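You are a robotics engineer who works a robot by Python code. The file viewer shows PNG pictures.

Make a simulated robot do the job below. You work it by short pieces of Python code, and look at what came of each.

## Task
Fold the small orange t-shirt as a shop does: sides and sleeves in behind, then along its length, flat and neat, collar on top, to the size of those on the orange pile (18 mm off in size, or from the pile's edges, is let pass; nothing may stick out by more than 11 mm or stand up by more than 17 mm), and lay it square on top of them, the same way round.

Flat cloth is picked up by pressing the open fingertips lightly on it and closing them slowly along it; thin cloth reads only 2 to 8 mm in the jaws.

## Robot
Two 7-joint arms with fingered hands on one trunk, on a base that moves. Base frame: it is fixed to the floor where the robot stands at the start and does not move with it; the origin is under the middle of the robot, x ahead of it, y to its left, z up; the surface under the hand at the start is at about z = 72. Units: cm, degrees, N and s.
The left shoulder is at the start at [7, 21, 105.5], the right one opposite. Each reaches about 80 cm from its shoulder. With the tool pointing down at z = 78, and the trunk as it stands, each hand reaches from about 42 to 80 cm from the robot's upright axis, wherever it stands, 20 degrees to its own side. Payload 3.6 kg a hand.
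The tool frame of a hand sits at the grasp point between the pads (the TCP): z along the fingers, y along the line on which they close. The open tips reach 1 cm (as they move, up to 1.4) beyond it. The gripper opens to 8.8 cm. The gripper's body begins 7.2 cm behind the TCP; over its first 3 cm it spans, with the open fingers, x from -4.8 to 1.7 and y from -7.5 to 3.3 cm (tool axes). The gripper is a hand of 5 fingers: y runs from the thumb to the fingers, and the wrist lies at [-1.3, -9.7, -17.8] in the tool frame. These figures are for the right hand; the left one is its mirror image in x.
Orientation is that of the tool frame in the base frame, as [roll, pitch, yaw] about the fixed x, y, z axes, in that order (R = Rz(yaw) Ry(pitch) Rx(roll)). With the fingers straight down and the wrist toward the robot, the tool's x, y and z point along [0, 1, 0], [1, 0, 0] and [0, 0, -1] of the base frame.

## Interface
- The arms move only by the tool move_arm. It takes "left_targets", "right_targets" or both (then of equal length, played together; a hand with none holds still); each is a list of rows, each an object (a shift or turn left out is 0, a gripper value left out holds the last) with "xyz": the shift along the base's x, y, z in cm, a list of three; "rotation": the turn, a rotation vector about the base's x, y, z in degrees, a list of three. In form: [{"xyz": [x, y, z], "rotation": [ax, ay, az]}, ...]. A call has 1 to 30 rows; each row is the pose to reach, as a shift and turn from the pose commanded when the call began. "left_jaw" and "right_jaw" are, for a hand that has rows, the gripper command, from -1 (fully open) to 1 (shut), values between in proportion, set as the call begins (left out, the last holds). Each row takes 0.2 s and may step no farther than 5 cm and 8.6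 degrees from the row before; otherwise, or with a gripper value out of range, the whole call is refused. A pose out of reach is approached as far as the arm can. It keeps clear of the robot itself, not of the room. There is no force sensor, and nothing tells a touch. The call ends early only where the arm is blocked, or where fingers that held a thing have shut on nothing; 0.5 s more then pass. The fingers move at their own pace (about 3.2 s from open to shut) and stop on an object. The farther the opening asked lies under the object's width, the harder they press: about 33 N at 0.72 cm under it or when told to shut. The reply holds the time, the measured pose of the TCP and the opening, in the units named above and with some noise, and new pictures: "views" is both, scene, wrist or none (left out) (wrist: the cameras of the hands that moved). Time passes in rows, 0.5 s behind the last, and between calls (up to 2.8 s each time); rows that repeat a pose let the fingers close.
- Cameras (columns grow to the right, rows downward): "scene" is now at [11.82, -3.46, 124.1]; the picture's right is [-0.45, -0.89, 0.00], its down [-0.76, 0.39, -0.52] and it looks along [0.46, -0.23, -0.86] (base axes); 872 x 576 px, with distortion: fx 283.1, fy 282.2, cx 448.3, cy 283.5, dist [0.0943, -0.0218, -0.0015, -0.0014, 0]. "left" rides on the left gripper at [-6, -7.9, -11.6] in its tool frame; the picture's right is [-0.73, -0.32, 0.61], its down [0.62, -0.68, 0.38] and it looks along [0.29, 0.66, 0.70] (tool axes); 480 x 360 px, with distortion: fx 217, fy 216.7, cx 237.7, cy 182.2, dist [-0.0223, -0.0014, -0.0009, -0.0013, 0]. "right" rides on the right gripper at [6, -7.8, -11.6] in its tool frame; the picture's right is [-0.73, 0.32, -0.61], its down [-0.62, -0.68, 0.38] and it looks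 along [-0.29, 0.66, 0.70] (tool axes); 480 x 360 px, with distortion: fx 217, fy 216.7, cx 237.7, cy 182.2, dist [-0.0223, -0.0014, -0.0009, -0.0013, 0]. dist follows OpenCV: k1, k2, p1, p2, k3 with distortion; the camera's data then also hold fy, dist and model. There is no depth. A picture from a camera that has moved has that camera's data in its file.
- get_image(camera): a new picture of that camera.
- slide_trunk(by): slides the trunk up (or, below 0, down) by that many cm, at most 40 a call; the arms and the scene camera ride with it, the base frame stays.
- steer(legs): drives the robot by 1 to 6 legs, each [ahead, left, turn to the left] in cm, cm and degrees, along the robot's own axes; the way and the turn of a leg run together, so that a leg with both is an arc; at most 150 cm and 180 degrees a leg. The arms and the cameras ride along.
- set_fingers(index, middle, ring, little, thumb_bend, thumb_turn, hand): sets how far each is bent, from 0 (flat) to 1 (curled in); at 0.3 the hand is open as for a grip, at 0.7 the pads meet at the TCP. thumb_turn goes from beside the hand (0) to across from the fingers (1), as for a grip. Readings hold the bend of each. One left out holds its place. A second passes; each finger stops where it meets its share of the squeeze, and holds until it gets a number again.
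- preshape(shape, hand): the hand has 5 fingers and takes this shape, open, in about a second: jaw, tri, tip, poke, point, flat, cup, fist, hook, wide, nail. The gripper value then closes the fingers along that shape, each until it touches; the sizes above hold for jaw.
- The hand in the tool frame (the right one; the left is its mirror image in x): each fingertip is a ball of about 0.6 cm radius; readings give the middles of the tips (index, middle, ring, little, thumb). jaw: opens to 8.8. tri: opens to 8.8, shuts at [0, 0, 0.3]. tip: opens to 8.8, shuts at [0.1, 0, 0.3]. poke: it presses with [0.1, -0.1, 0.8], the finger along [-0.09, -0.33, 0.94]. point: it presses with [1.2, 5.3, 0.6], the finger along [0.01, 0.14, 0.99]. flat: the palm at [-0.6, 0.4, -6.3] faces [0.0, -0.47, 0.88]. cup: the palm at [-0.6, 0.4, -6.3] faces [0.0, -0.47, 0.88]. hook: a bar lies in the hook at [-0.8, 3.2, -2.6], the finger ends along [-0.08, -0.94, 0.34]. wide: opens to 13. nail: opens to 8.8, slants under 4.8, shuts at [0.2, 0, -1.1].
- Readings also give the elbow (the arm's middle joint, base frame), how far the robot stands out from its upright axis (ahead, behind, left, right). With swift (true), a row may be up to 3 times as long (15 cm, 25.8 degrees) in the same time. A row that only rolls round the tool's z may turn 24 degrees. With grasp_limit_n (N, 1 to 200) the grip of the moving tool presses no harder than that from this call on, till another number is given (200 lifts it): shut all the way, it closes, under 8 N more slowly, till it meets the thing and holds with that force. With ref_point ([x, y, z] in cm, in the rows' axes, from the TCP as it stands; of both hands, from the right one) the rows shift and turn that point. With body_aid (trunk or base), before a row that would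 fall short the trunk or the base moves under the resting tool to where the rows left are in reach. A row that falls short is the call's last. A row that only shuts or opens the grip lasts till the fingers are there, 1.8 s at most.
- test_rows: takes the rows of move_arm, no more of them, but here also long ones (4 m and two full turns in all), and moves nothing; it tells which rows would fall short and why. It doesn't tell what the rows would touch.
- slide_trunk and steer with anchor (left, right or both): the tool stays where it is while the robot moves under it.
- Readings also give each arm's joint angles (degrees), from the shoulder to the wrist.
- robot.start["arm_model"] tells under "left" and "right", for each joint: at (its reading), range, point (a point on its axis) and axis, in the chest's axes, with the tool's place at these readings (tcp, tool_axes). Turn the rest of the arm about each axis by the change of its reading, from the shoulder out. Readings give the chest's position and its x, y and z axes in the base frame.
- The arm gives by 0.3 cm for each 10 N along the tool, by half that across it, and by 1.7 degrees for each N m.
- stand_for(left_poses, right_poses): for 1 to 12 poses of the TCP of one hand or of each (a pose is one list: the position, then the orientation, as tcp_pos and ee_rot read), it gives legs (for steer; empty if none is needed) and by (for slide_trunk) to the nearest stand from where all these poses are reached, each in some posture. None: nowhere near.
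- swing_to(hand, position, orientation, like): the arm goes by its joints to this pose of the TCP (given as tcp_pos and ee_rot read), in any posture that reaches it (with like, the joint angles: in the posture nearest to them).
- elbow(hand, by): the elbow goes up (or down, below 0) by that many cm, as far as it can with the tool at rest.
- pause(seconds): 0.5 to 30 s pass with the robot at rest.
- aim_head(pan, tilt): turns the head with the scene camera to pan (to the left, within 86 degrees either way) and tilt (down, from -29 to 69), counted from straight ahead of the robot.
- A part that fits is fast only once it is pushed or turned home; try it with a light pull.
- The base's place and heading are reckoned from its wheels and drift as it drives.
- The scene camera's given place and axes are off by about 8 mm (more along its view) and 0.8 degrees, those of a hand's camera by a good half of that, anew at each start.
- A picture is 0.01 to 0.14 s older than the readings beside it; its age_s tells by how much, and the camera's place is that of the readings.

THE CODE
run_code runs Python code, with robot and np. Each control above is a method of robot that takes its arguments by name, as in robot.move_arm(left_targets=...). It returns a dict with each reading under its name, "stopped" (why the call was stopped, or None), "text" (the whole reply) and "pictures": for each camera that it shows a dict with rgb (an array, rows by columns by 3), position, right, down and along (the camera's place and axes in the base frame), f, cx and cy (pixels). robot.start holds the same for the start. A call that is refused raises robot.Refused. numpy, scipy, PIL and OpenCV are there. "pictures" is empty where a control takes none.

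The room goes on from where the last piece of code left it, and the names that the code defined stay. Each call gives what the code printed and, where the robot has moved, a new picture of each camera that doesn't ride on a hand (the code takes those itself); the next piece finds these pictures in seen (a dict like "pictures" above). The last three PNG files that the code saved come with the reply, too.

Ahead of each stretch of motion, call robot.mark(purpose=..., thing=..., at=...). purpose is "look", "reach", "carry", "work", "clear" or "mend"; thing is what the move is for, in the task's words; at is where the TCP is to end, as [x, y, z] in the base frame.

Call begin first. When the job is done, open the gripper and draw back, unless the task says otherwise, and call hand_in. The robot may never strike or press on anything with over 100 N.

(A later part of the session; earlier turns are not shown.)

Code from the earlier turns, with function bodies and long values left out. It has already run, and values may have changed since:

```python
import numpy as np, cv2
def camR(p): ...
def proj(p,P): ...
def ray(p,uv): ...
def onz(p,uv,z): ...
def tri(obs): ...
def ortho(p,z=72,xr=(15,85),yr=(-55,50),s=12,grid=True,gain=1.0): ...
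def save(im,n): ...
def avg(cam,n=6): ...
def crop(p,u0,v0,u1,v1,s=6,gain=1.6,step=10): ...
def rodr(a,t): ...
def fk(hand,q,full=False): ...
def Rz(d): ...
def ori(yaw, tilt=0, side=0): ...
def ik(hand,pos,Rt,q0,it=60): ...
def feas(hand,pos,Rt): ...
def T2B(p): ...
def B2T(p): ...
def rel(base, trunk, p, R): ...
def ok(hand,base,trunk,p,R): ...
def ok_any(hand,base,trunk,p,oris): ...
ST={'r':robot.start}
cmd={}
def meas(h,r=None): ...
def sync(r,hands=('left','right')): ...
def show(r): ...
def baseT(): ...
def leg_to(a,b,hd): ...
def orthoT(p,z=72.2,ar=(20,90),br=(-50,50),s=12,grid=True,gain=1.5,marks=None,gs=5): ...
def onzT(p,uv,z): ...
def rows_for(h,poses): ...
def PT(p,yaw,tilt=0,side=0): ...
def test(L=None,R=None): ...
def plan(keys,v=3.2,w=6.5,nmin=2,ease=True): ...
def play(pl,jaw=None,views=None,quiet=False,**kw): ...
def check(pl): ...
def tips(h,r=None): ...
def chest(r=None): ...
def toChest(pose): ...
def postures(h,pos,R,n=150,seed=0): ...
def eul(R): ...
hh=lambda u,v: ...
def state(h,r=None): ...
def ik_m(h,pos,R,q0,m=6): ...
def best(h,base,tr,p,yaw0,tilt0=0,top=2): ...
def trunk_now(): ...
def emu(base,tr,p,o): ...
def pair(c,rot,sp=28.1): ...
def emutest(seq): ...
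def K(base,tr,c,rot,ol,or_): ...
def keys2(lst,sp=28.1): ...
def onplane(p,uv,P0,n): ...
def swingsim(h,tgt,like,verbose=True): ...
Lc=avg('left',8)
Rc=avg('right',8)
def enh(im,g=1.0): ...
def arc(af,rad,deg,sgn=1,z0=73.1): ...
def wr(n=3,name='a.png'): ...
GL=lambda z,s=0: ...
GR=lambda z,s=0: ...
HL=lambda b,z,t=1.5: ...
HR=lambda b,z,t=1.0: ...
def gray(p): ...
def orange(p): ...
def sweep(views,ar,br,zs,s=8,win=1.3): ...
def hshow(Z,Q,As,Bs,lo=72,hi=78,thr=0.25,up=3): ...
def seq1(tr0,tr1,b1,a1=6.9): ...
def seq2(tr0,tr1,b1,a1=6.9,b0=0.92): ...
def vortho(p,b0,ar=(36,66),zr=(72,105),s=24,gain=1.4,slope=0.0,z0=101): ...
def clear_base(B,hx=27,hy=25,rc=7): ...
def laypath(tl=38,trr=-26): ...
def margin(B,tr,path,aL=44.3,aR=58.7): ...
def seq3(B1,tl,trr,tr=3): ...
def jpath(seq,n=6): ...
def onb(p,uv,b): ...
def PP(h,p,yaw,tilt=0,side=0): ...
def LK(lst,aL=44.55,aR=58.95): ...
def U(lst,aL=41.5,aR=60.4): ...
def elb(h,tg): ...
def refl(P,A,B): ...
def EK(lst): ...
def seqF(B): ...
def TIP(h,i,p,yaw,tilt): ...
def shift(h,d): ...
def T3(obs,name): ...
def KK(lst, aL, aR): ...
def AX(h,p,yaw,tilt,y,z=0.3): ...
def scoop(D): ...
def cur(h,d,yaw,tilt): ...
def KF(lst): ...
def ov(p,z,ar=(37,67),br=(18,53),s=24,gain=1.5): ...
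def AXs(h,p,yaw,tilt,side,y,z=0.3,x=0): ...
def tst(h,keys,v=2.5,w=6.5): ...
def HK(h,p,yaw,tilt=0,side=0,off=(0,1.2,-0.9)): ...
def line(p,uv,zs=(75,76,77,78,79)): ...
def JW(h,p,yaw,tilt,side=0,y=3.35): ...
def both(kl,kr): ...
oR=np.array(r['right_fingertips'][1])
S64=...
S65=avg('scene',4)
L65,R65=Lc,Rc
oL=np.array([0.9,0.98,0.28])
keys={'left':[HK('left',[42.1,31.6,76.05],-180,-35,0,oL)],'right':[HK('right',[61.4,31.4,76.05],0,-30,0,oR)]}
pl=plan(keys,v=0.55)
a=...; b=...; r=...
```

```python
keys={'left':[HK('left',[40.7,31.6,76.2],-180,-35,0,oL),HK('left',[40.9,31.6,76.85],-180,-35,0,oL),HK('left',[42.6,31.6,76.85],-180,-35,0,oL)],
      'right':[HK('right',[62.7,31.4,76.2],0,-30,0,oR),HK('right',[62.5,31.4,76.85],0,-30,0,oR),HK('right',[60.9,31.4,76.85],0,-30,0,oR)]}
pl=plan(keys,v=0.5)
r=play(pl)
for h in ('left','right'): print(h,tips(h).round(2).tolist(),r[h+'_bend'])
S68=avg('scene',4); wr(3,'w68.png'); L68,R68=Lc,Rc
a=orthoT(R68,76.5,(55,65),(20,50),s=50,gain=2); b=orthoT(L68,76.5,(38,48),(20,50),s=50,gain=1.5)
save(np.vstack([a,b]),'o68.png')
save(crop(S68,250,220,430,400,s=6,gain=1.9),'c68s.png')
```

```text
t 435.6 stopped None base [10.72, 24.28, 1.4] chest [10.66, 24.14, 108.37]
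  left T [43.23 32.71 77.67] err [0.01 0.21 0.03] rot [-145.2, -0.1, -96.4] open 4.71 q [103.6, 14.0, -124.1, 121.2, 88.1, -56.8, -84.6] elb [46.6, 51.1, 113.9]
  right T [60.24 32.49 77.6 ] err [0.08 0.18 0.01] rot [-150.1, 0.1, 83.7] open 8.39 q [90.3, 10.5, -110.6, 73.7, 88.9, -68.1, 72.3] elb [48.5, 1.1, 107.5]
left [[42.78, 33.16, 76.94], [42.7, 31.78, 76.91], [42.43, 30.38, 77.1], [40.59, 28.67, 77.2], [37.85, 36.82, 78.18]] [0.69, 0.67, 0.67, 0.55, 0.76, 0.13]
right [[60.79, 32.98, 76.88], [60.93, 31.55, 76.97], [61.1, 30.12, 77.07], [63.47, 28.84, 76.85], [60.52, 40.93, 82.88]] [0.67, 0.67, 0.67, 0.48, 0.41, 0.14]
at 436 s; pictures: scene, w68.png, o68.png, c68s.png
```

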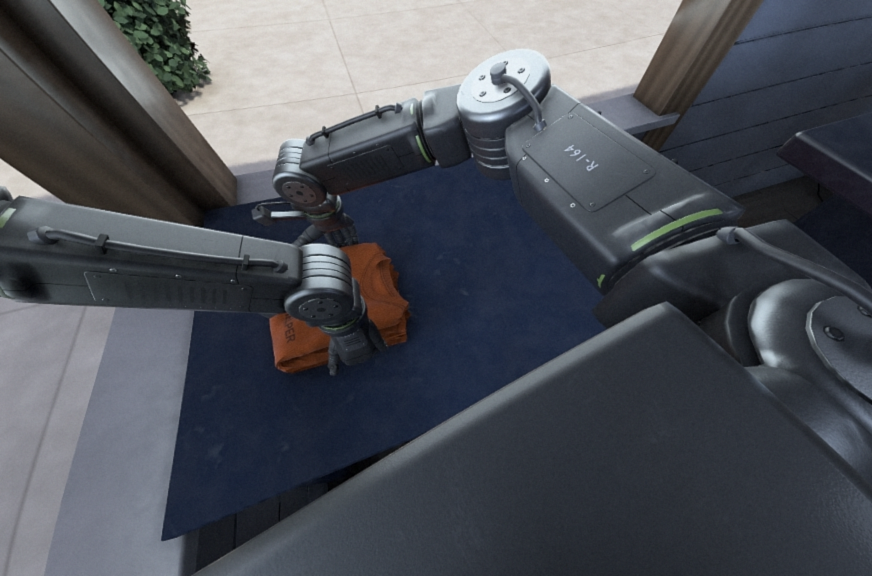

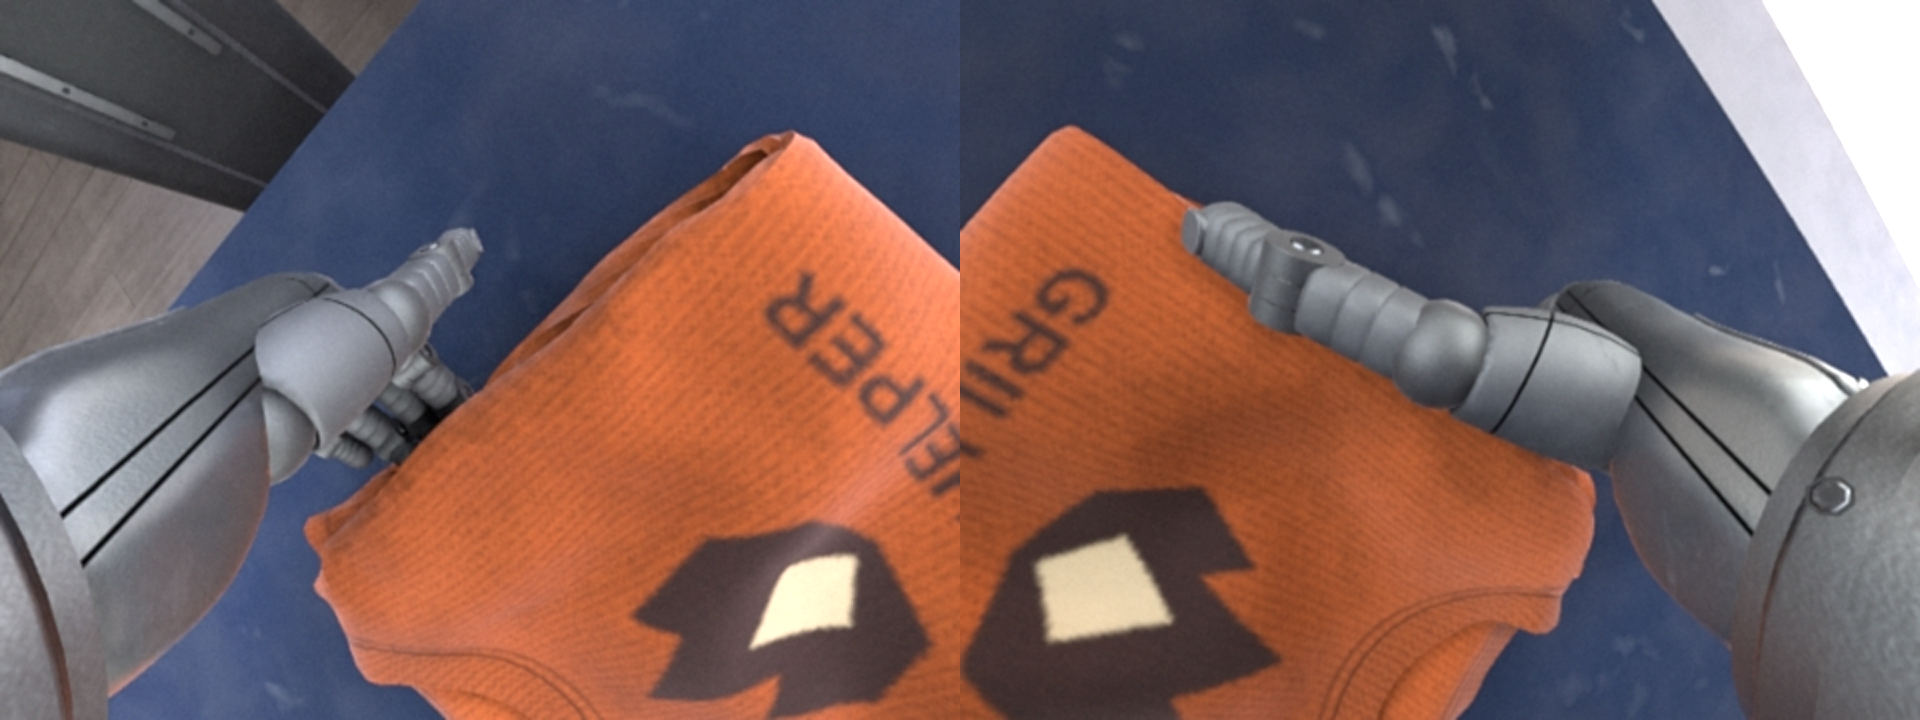

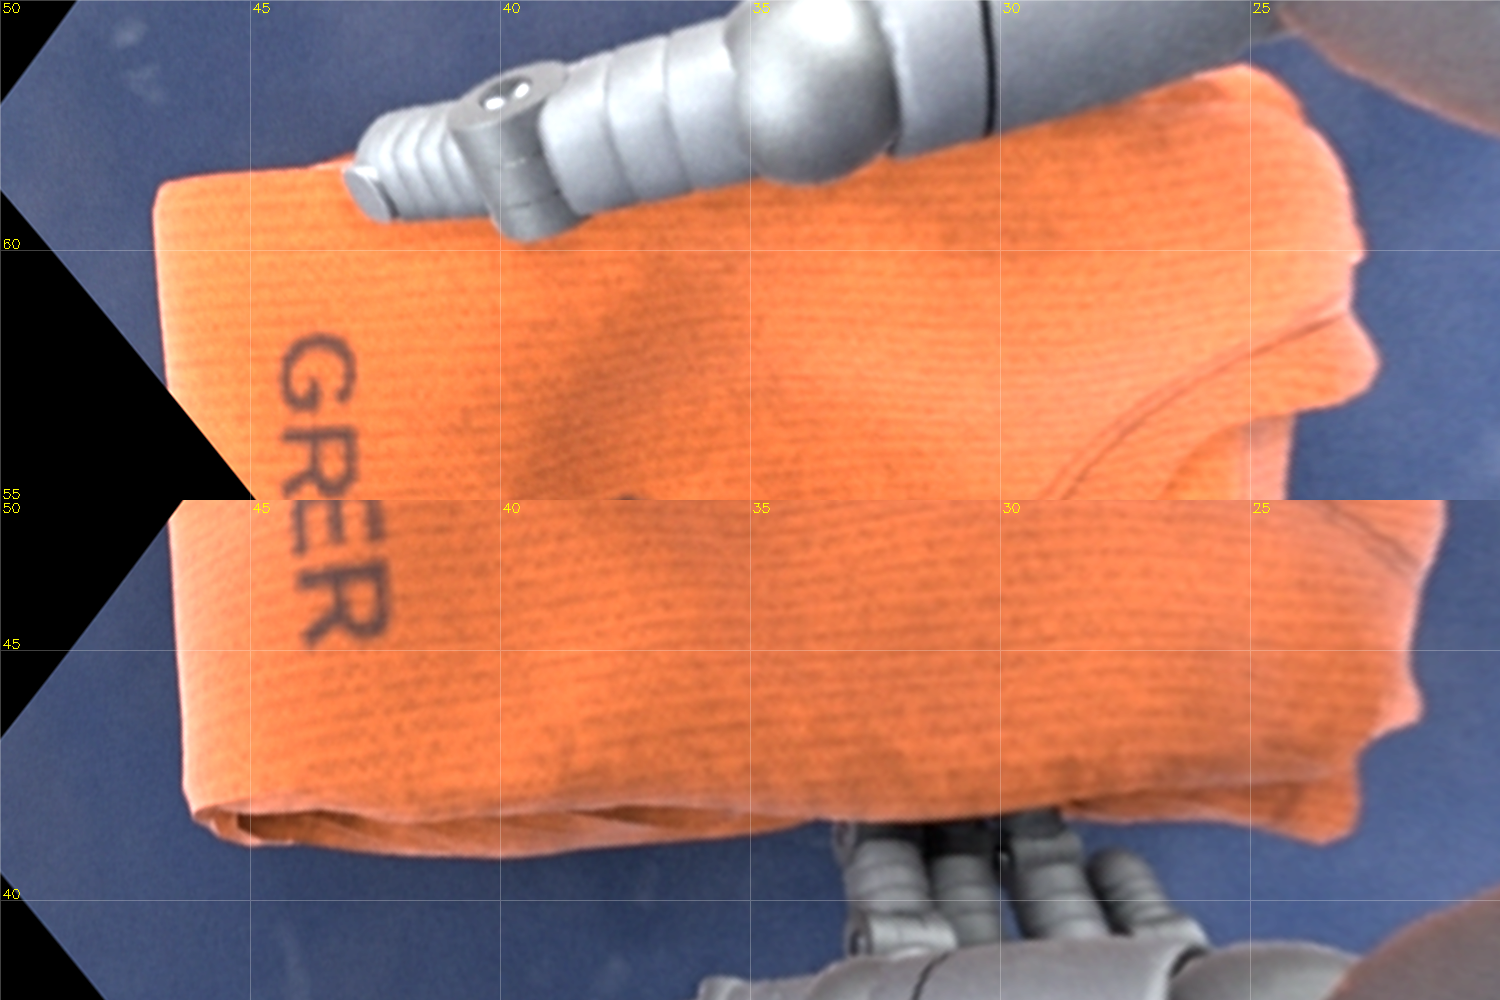

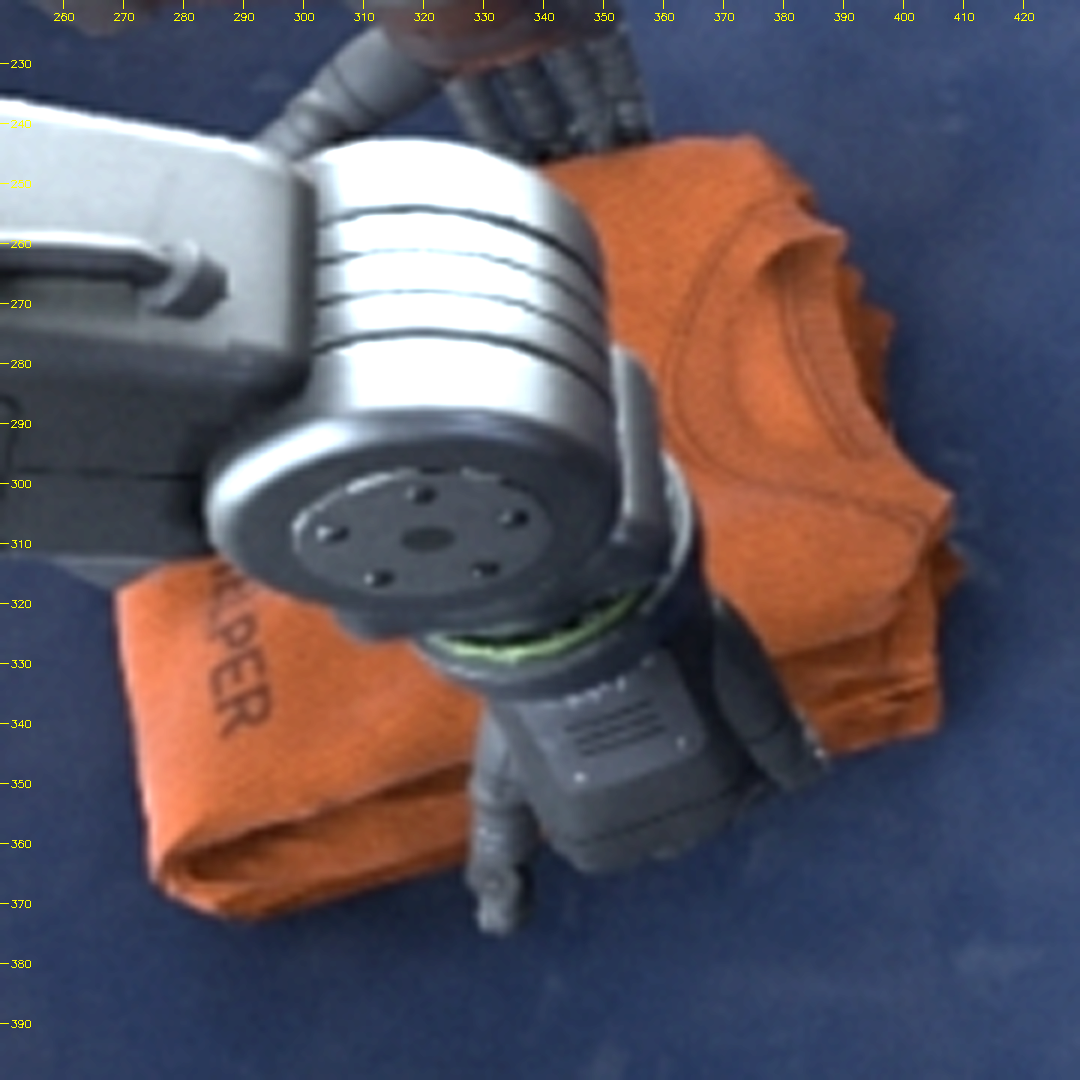

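```python
keys={'left':[HK('left',[43.9,31.6,76.8],-180,-38,0,oL)],'right':[HK('right',[59.6,31.4,76.8],0,-32,0,oR)]}
r=play(plan(keys,v=0.5),quiet=True)
for h in ('left','right'): print(h,tips(h).round(2).tolist(),state(h))
keys={'left':[HK('left',[43.5,31.6,77.15],-180,-38,0,oL),HK('left',[41.2,31.8,77.3],-180,-36,0,oL),HK('left',[38.6,33.0,77.2],-180,-35,0,oL)],
      'right':[HK('right',[60.0,31.4,77.15],0,-32,0,oR),HK('right',[62.4,31.4,77.3],0,-31,0,oR),HK('right',[65.2,31.4,77.2],0,-30,0,oR)]}
r=play(plan(keys,v=0.8))
S69=avg('scene',4); wr(3,'w69.png'); L69,R69=Lc,Rc
a=orthoT(R69,76.5,(57,67),(20,50),s=50,gain=2); b=orthoT(L69,76.5,(37,47),(20,50),s=50,gain=1.5)
save(np.vstack([a,b]),'o69.png')
save(crop(S69,250,220,430,400,s=6,gain=1.9),'c69s.png')
```

```text
left [[44.1, 33.13, 76.91], [44.07, 31.93, 76.81], [43.75, 30.35, 77.04], [41.91, 28.63, 77.04], [39.1, 36.78, 77.88]] dz 0.04 tipz [76.91 76.81 77.04 77.88] bend [0.69, 0.67, 0.67, 0.55, 0.76, 0.13] rot [-142.1, 0.0, -96.3]
right [[59.54, 32.99, 76.83], [59.68, 31.56, 76.92], [59.85, 30.13, 77.01], [62.22, 28.85, 76.7], [59.48, 40.92, 82.86]] dz 0.01 tipz [76.83 76.92 77.01 82.86] bend [0.68, 0.67, 0.67, 0.48, 0.41, 0.14] rot [-148.1, -0.1, 83.7]
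t 439.8 stopped None base [10.72, 24.28, 1.4] chest [10.69, 24.15, 108.27]
  left T [39.27 34.12 77.96] err [ 0.05  0.21 -0.03] rot [-145.2, -0.2, -96.2] open 4.69 q [105.2, 15.9, -125.7, 130.4, 83.0, -56.1, -76.2] elb [46.2, 52.1, 114.6]
  right T [64.5  32.5  77.97] err [0.04 0.2  0.03] rot [-149.8, -0.2, 83.7] open 8.4 q [88.5, 6.4, -108.9, 58.9, 92.5, -69.3, 61.1] elb [48.6, 3.3, 106.5]
at 440 s; pictures: scene, w69.png, o69.png, c69s.png
```

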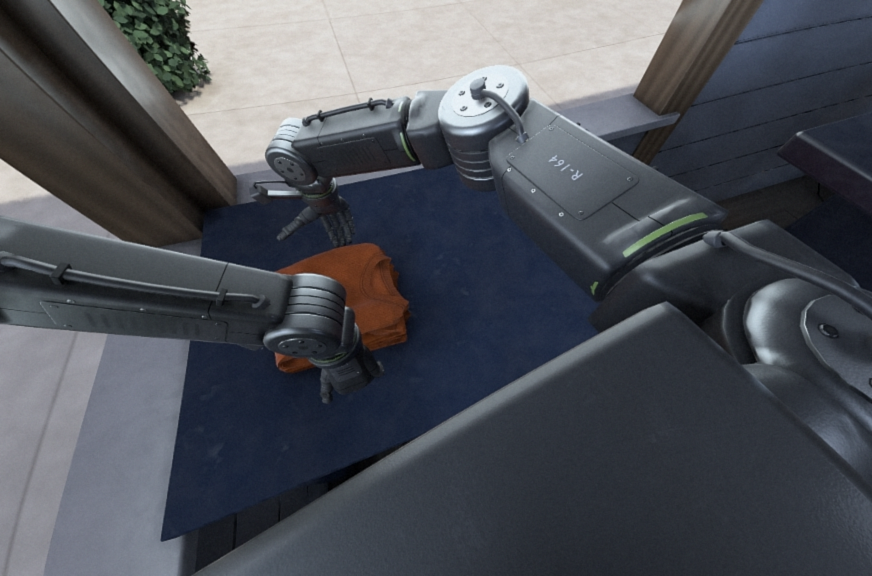

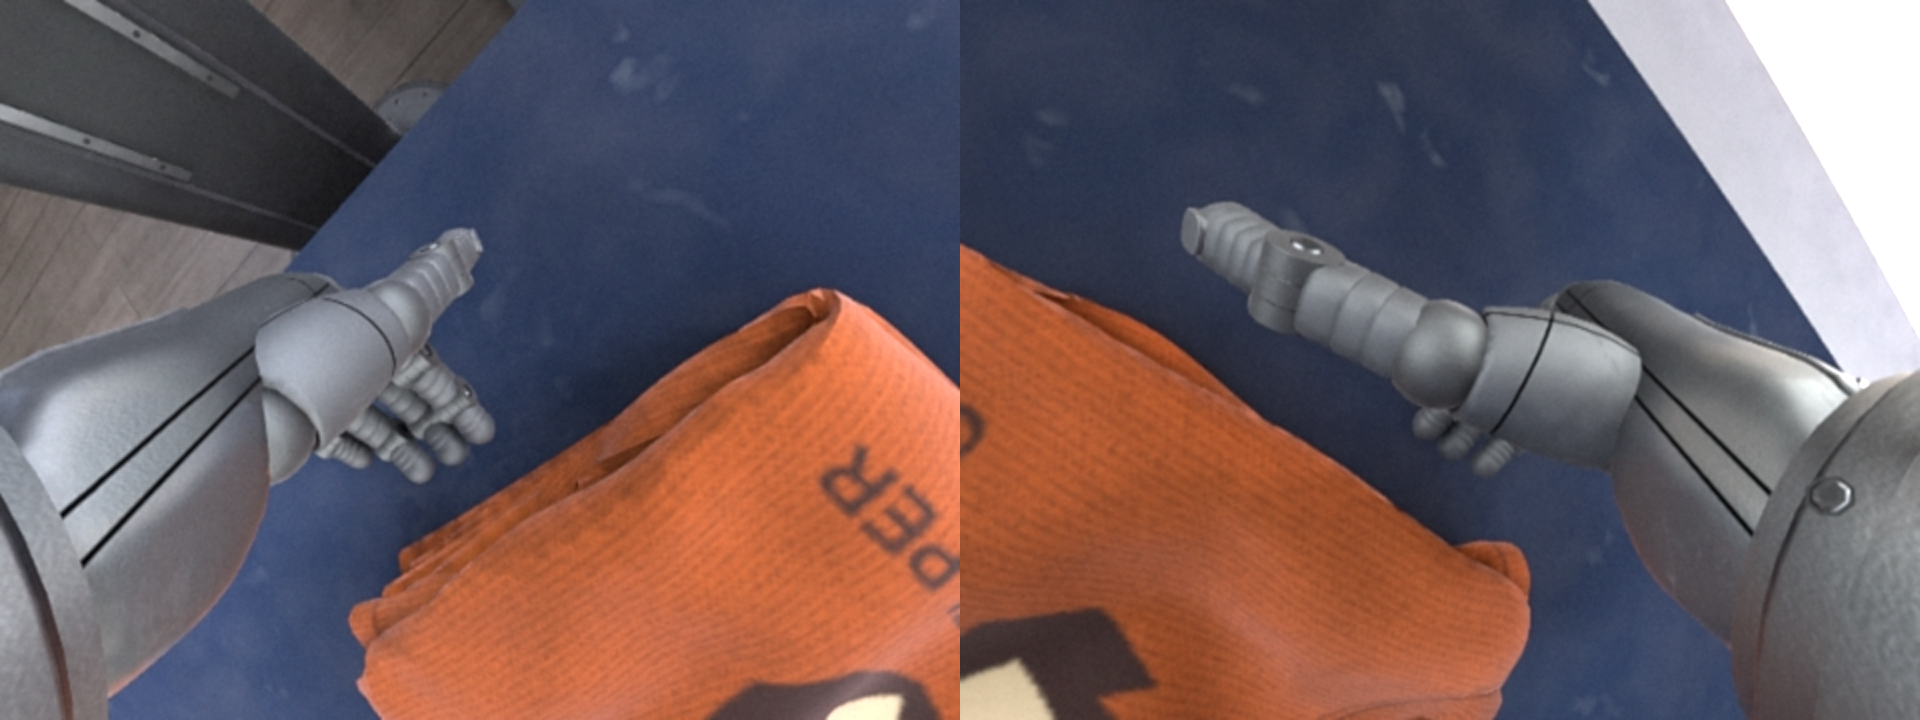

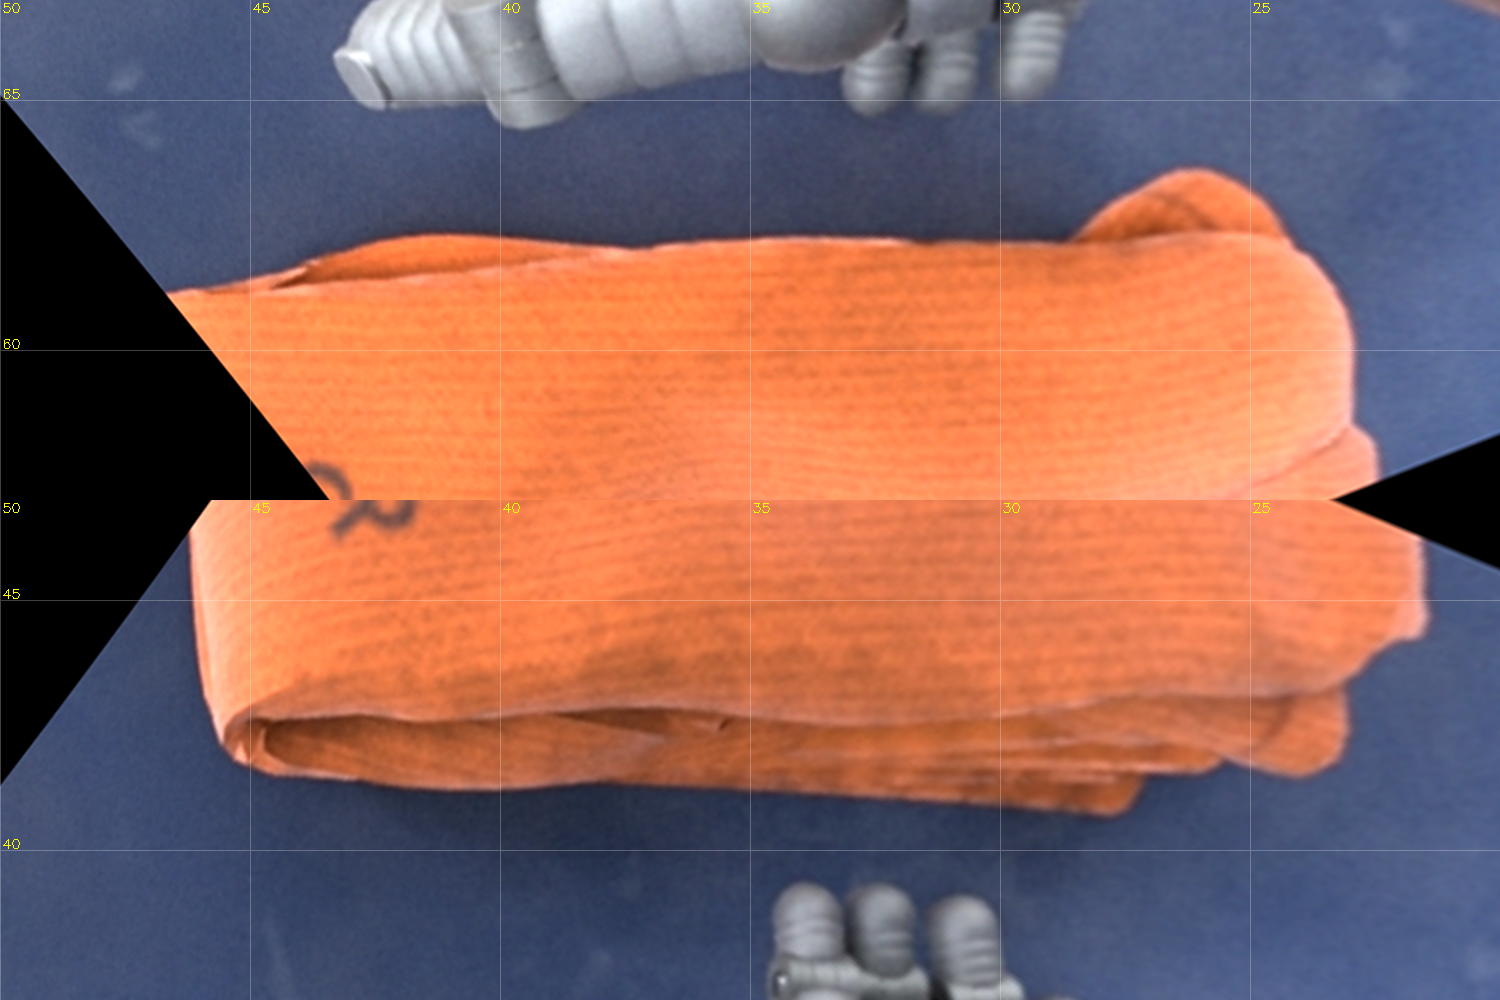

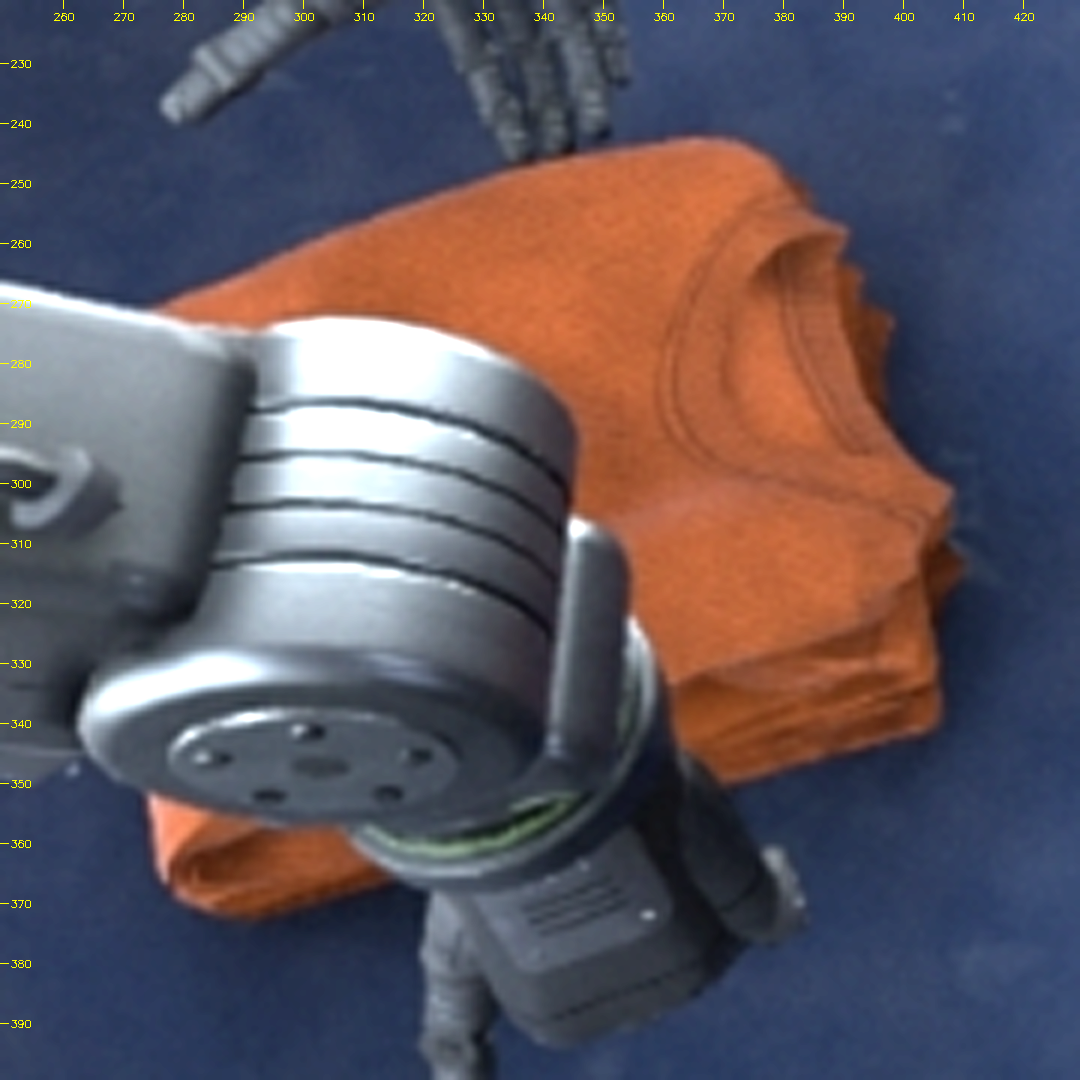

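```python
robot.mark(purpose='work',thing='hem corners of the small orange t-shirt',at=list(T2B([43.6,26,77.6])))
keys={'left':[HK('left',[38.8,26,77.0],-178,-35,0,oL),HK('left',[40.0,24.0,76.85],-175,-35,0,oL),HK('left',[41.2,24.2,76.8],-175,-36,0,oL),HK('left',[43.1,24.8,76.8],-175,-38,0,oL)],
      'right':[HK('right',[65.5,27.3,77.0],0,-30,0,oR),HK('right',[64.6,26.0,76.85],0,-30,0,oR),HK('right',[62.6,26.0,76.8],0,-31,0,oR),HK('right',[59.9,26.2,76.8],0,-32,0,oR)]}
pl=plan(keys,v=0.9)
if check(pl):
    r=play(pl,quiet=True)
    for h in ('left','right'): print(h,tips(h).round(2).tolist(),state(h),(np.array(r[h+'_tcp_pos'])-cmd[h][0]).round(2))
    keys={'left':[HK('left',[42.8,24.8,77.15],-175,-38,0,oL),HK('left',[40.6,24.9,77.3],-176,-36,0,oL),HK('left',[38.6,28,77.3],-180,-35,0,oL),HK('left',[38.4,33,77.2],-180,-35,0,oL)],
          'right':[HK('right',[60.3,26.2,77.15],0,-32,0,oR),HK('right',[62.9,26.2,77.3],0,-31,0,oR),HK('right',[65.2,28,77.3],0,-30,0,oR),HK('right',[65.2,31.4,77.2],0,-30,0,oR)]}
    r=play(plan(keys,v=1.1))
    S70=avg('scene',4); wr(3,'w70.png'); L70,R70=Lc,Rc
    a=orthoT(R70,76.5,(57,67),(20,50),s=50,gain=2); b=orthoT(L70,76.5,(37,47),(20,50),s=50,gain=1.5)
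    save(np.vstack([a,b]),'o70.png')
    save(crop(S70,250,220,430,400,s=6,gain=1.9),'c70s.png')
```

```text
18 rows: ['every row is in reach']
left [[43.04, 26.41, 76.85], [43.2, 25.02, 76.8], [43.11, 23.53, 76.95], [41.42, 21.66, 76.94], [37.93, 29.54, 77.82]] dz -0.05 tipz [76.85 76.8  76.95 77.82] bend [0.67, 0.67, 0.67, 0.55, 0.76, 0.13] rot [-142.2, 0.2, -91.4] [ 0.07  0.16 -0.05]
right [[59.92, 27.72, 76.87], [60.05, 26.29, 76.96], [60.22, 24.86, 77.05], [62.58, 23.57, 76.74], [59.89, 35.66, 82.89]] dz 0.05 tipz [76.87 76.96 77.05 82.89] bend [0.67, 0.67, 0.67, 0.48, 0.41, 0.14] rot [-148.1, 0.0, 83.5] [0.19 0.11 0.05]
t 446.7 stopped None base [10.72, 24.28, 1.4] chest [10.69, 24.16, 108.39]
  left T [39.06 34.11 78.02] err [0.04 0.21 0.03] rot [-145.0, -0.2, -96.3] open 4.69 q [98.8, 19.7, -120.2, 130.9, 79.9, -63.6, -76.7] elb [46.2, 54.0, 111.5]
  right T [64.54 32.54 77.87] err [ 0.08  0.23 -0.07] rot [-149.8, -0.2, 83.7] open 8.41 q [88.0, 6.4, -108.5, 58.7, 91.9, -69.4, 61.1] elb [48.6, 3.3, 106.4]
at 447 s; pictures: scene, w70.png, o70.png, c70s.png
```

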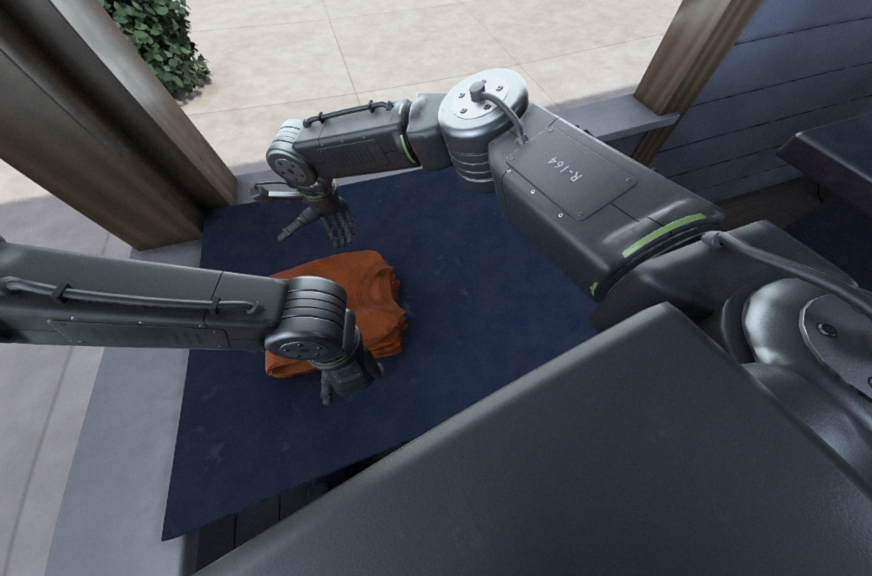

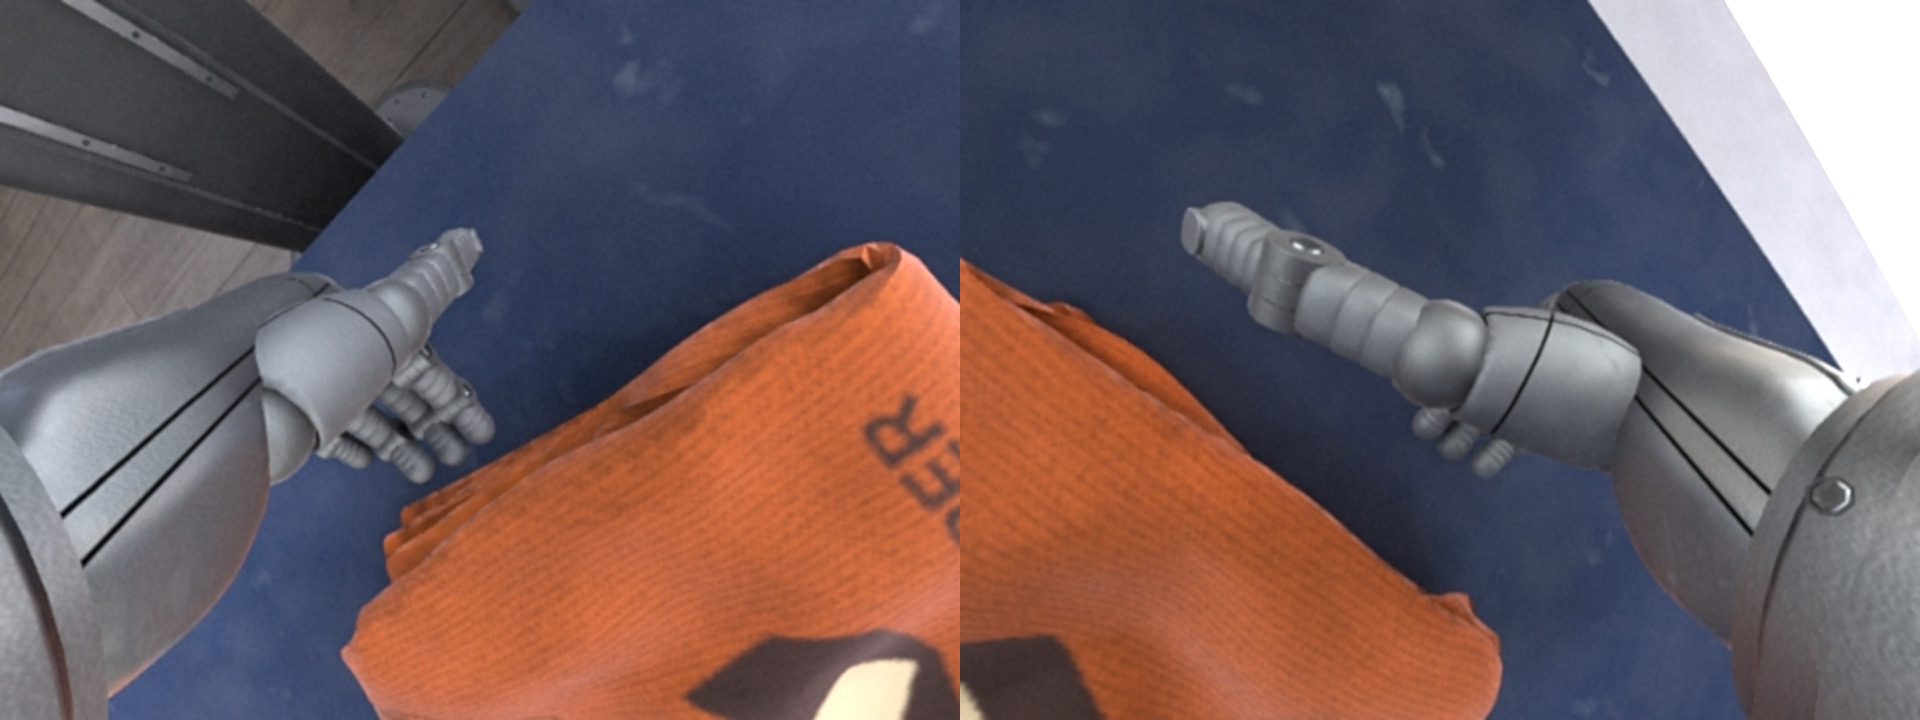

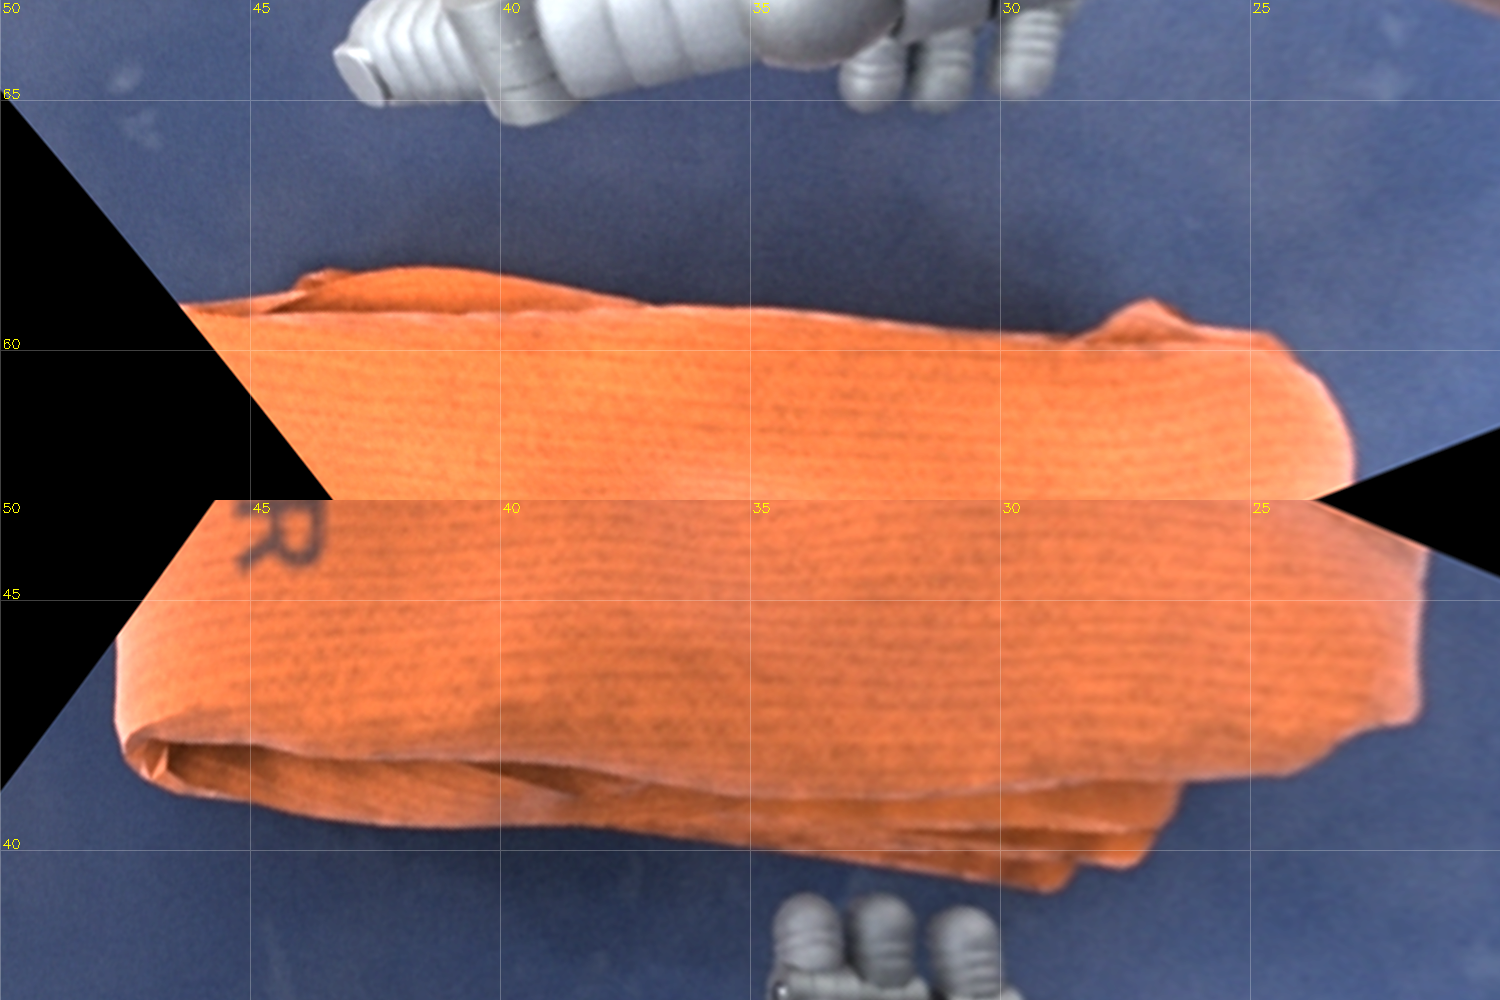

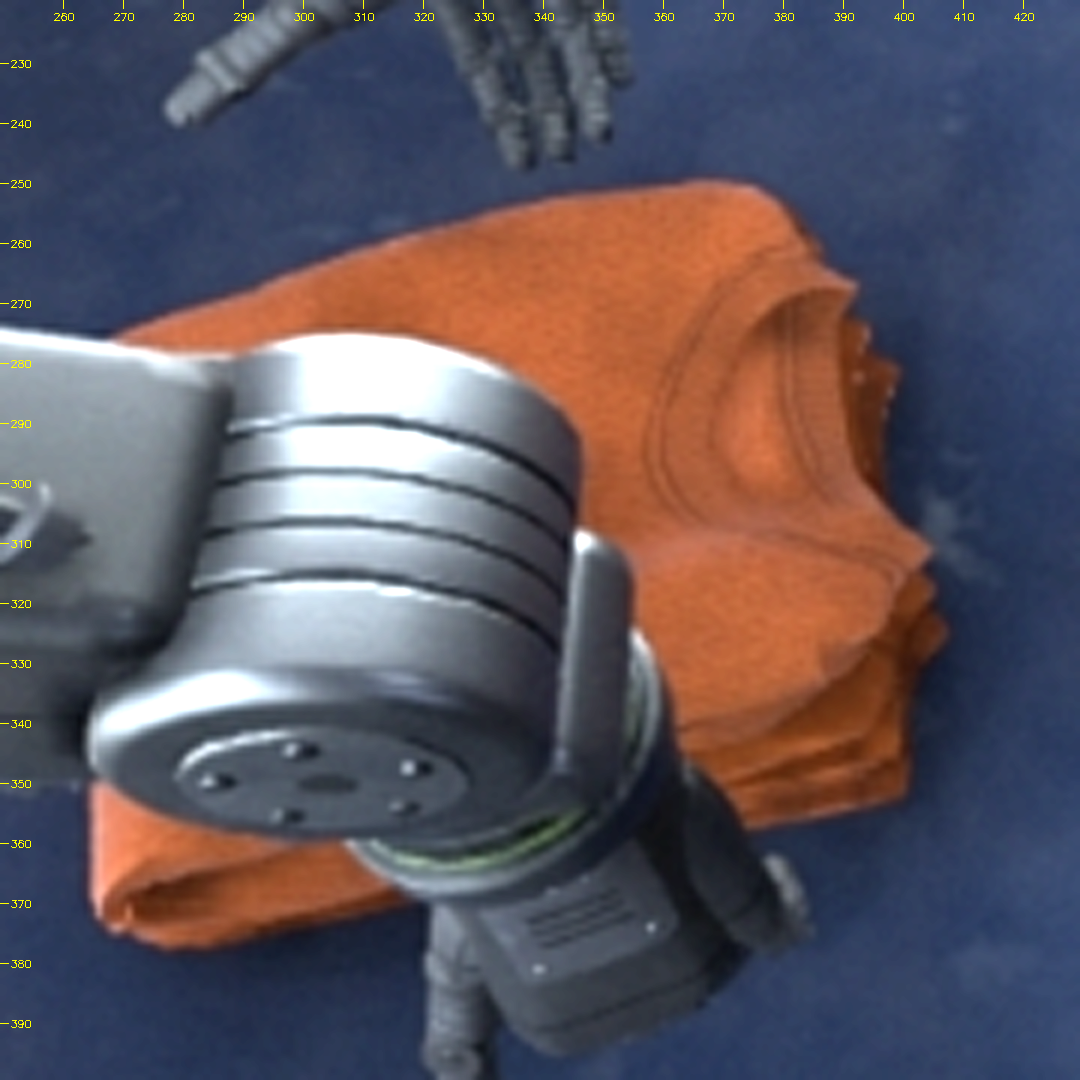

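```python
for name,u0,u1,z in [('lower far tip',(398,273),(399,281.5),72.6),('lower near tip',(410,314),(407.5,325),72.3),('lower near sh',(406,341),(401,352),72.3),('lower near fold',(290,372),(281,377.5),72.3),('upper far tip',(393,264),(394.5,274),74.6),('my near tip',(408,301),(405,311),77.3),('my far tip',(390.5,258),(392,267),77.3)]:
    p0=onzT(S69,u0,z)[0];p1=onzT(S70,u1,z)[0]; print('%-15s'%name,p0[:2].round(2),p1[:2].round(2),(p1-p0)[:2].round(2))
save(np.hstack([orthoT(L70,74.6,(37,45),(23,50),s=55,gain=1.8)]),'o70b.png')
print(B2T(L70['position']),B2T(R70['position']))
```

```text
lower far tip   [57.13 22.55] [54.91 22.9 ] [-2.22  0.35]
lower near tip  [46.44 22.67] [44.25 23.8 ] [-2.19  1.14]
lower near sh   [40.98 24.95] [39.18 26.43] [-1.8   1.48]
lower near fold [42.39 46.33] [41.97 47.9 ] [-0.43  1.57]
upper far tip   [58.47 23.04] [55.83 23.37] [-2.64  0.33]
my near tip     [46.85 22.38] [44.99 23.48] [-1.86  1.11]
my far tip      [58.19 23.2 ] [55.87 23.45] [-2.31  0.25]
[38.85 40.15 92.07] [63.67 38.47 91.93]
at 447 s; pictures: o70b.png
```

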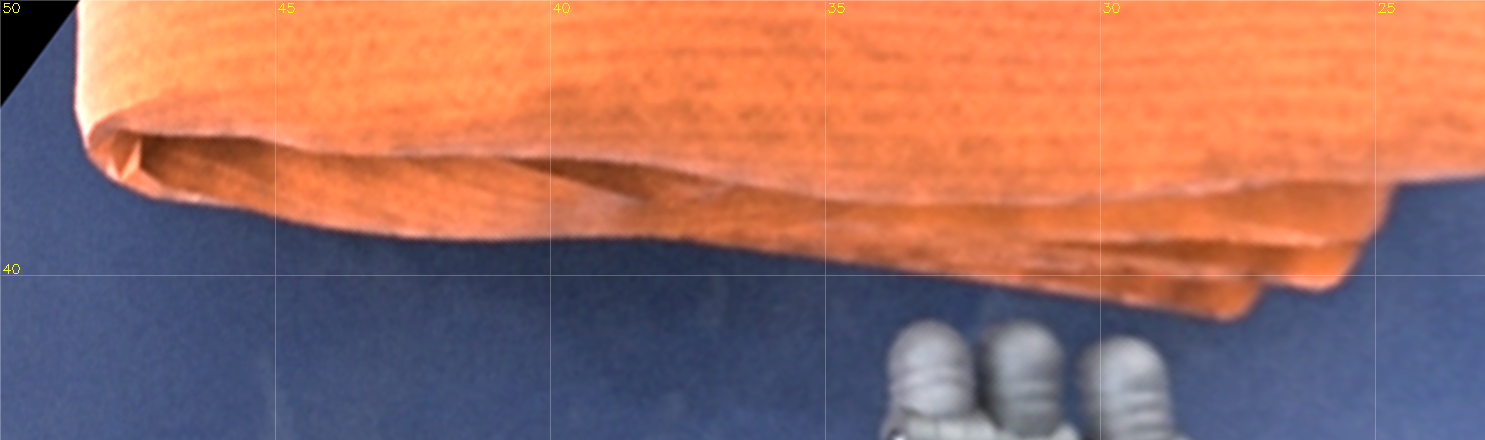

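```python
S71=avg('scene',6); wr(4,'w.png'); L71,R71=Lc,Rc
save(np.clip(cv2.resize(S71['rgb'],None,fx=1.6,fy=1.6,interpolation=cv2.INTER_CUBIC)*1.3,0,255).astype(np.uint8),'s.png')
a=orthoT(L71,77.3,(34,68),(17,54),s=20); b=orthoT(R71,77.3,(34,68),(17,54),s=20)
save(np.hstack([a,b]),'o.png')
print(tips('left'),tips('right'))
```

```text
[[38.44 34.65 77.32]
 [38.48 33.25 77.29]
 [38.27 31.78 77.45]
 [36.43 30.06 77.54]
 [33.67 38.21 78.5 ]] [[65.09 33.03 77.15]
 [65.23 31.6  77.24]
 [65.4  30.17 77.33]
 [67.77 28.89 77.09]
 [64.85 40.95 83.19]]
at 447 s; pictures: w.png, s.png, o.png
```

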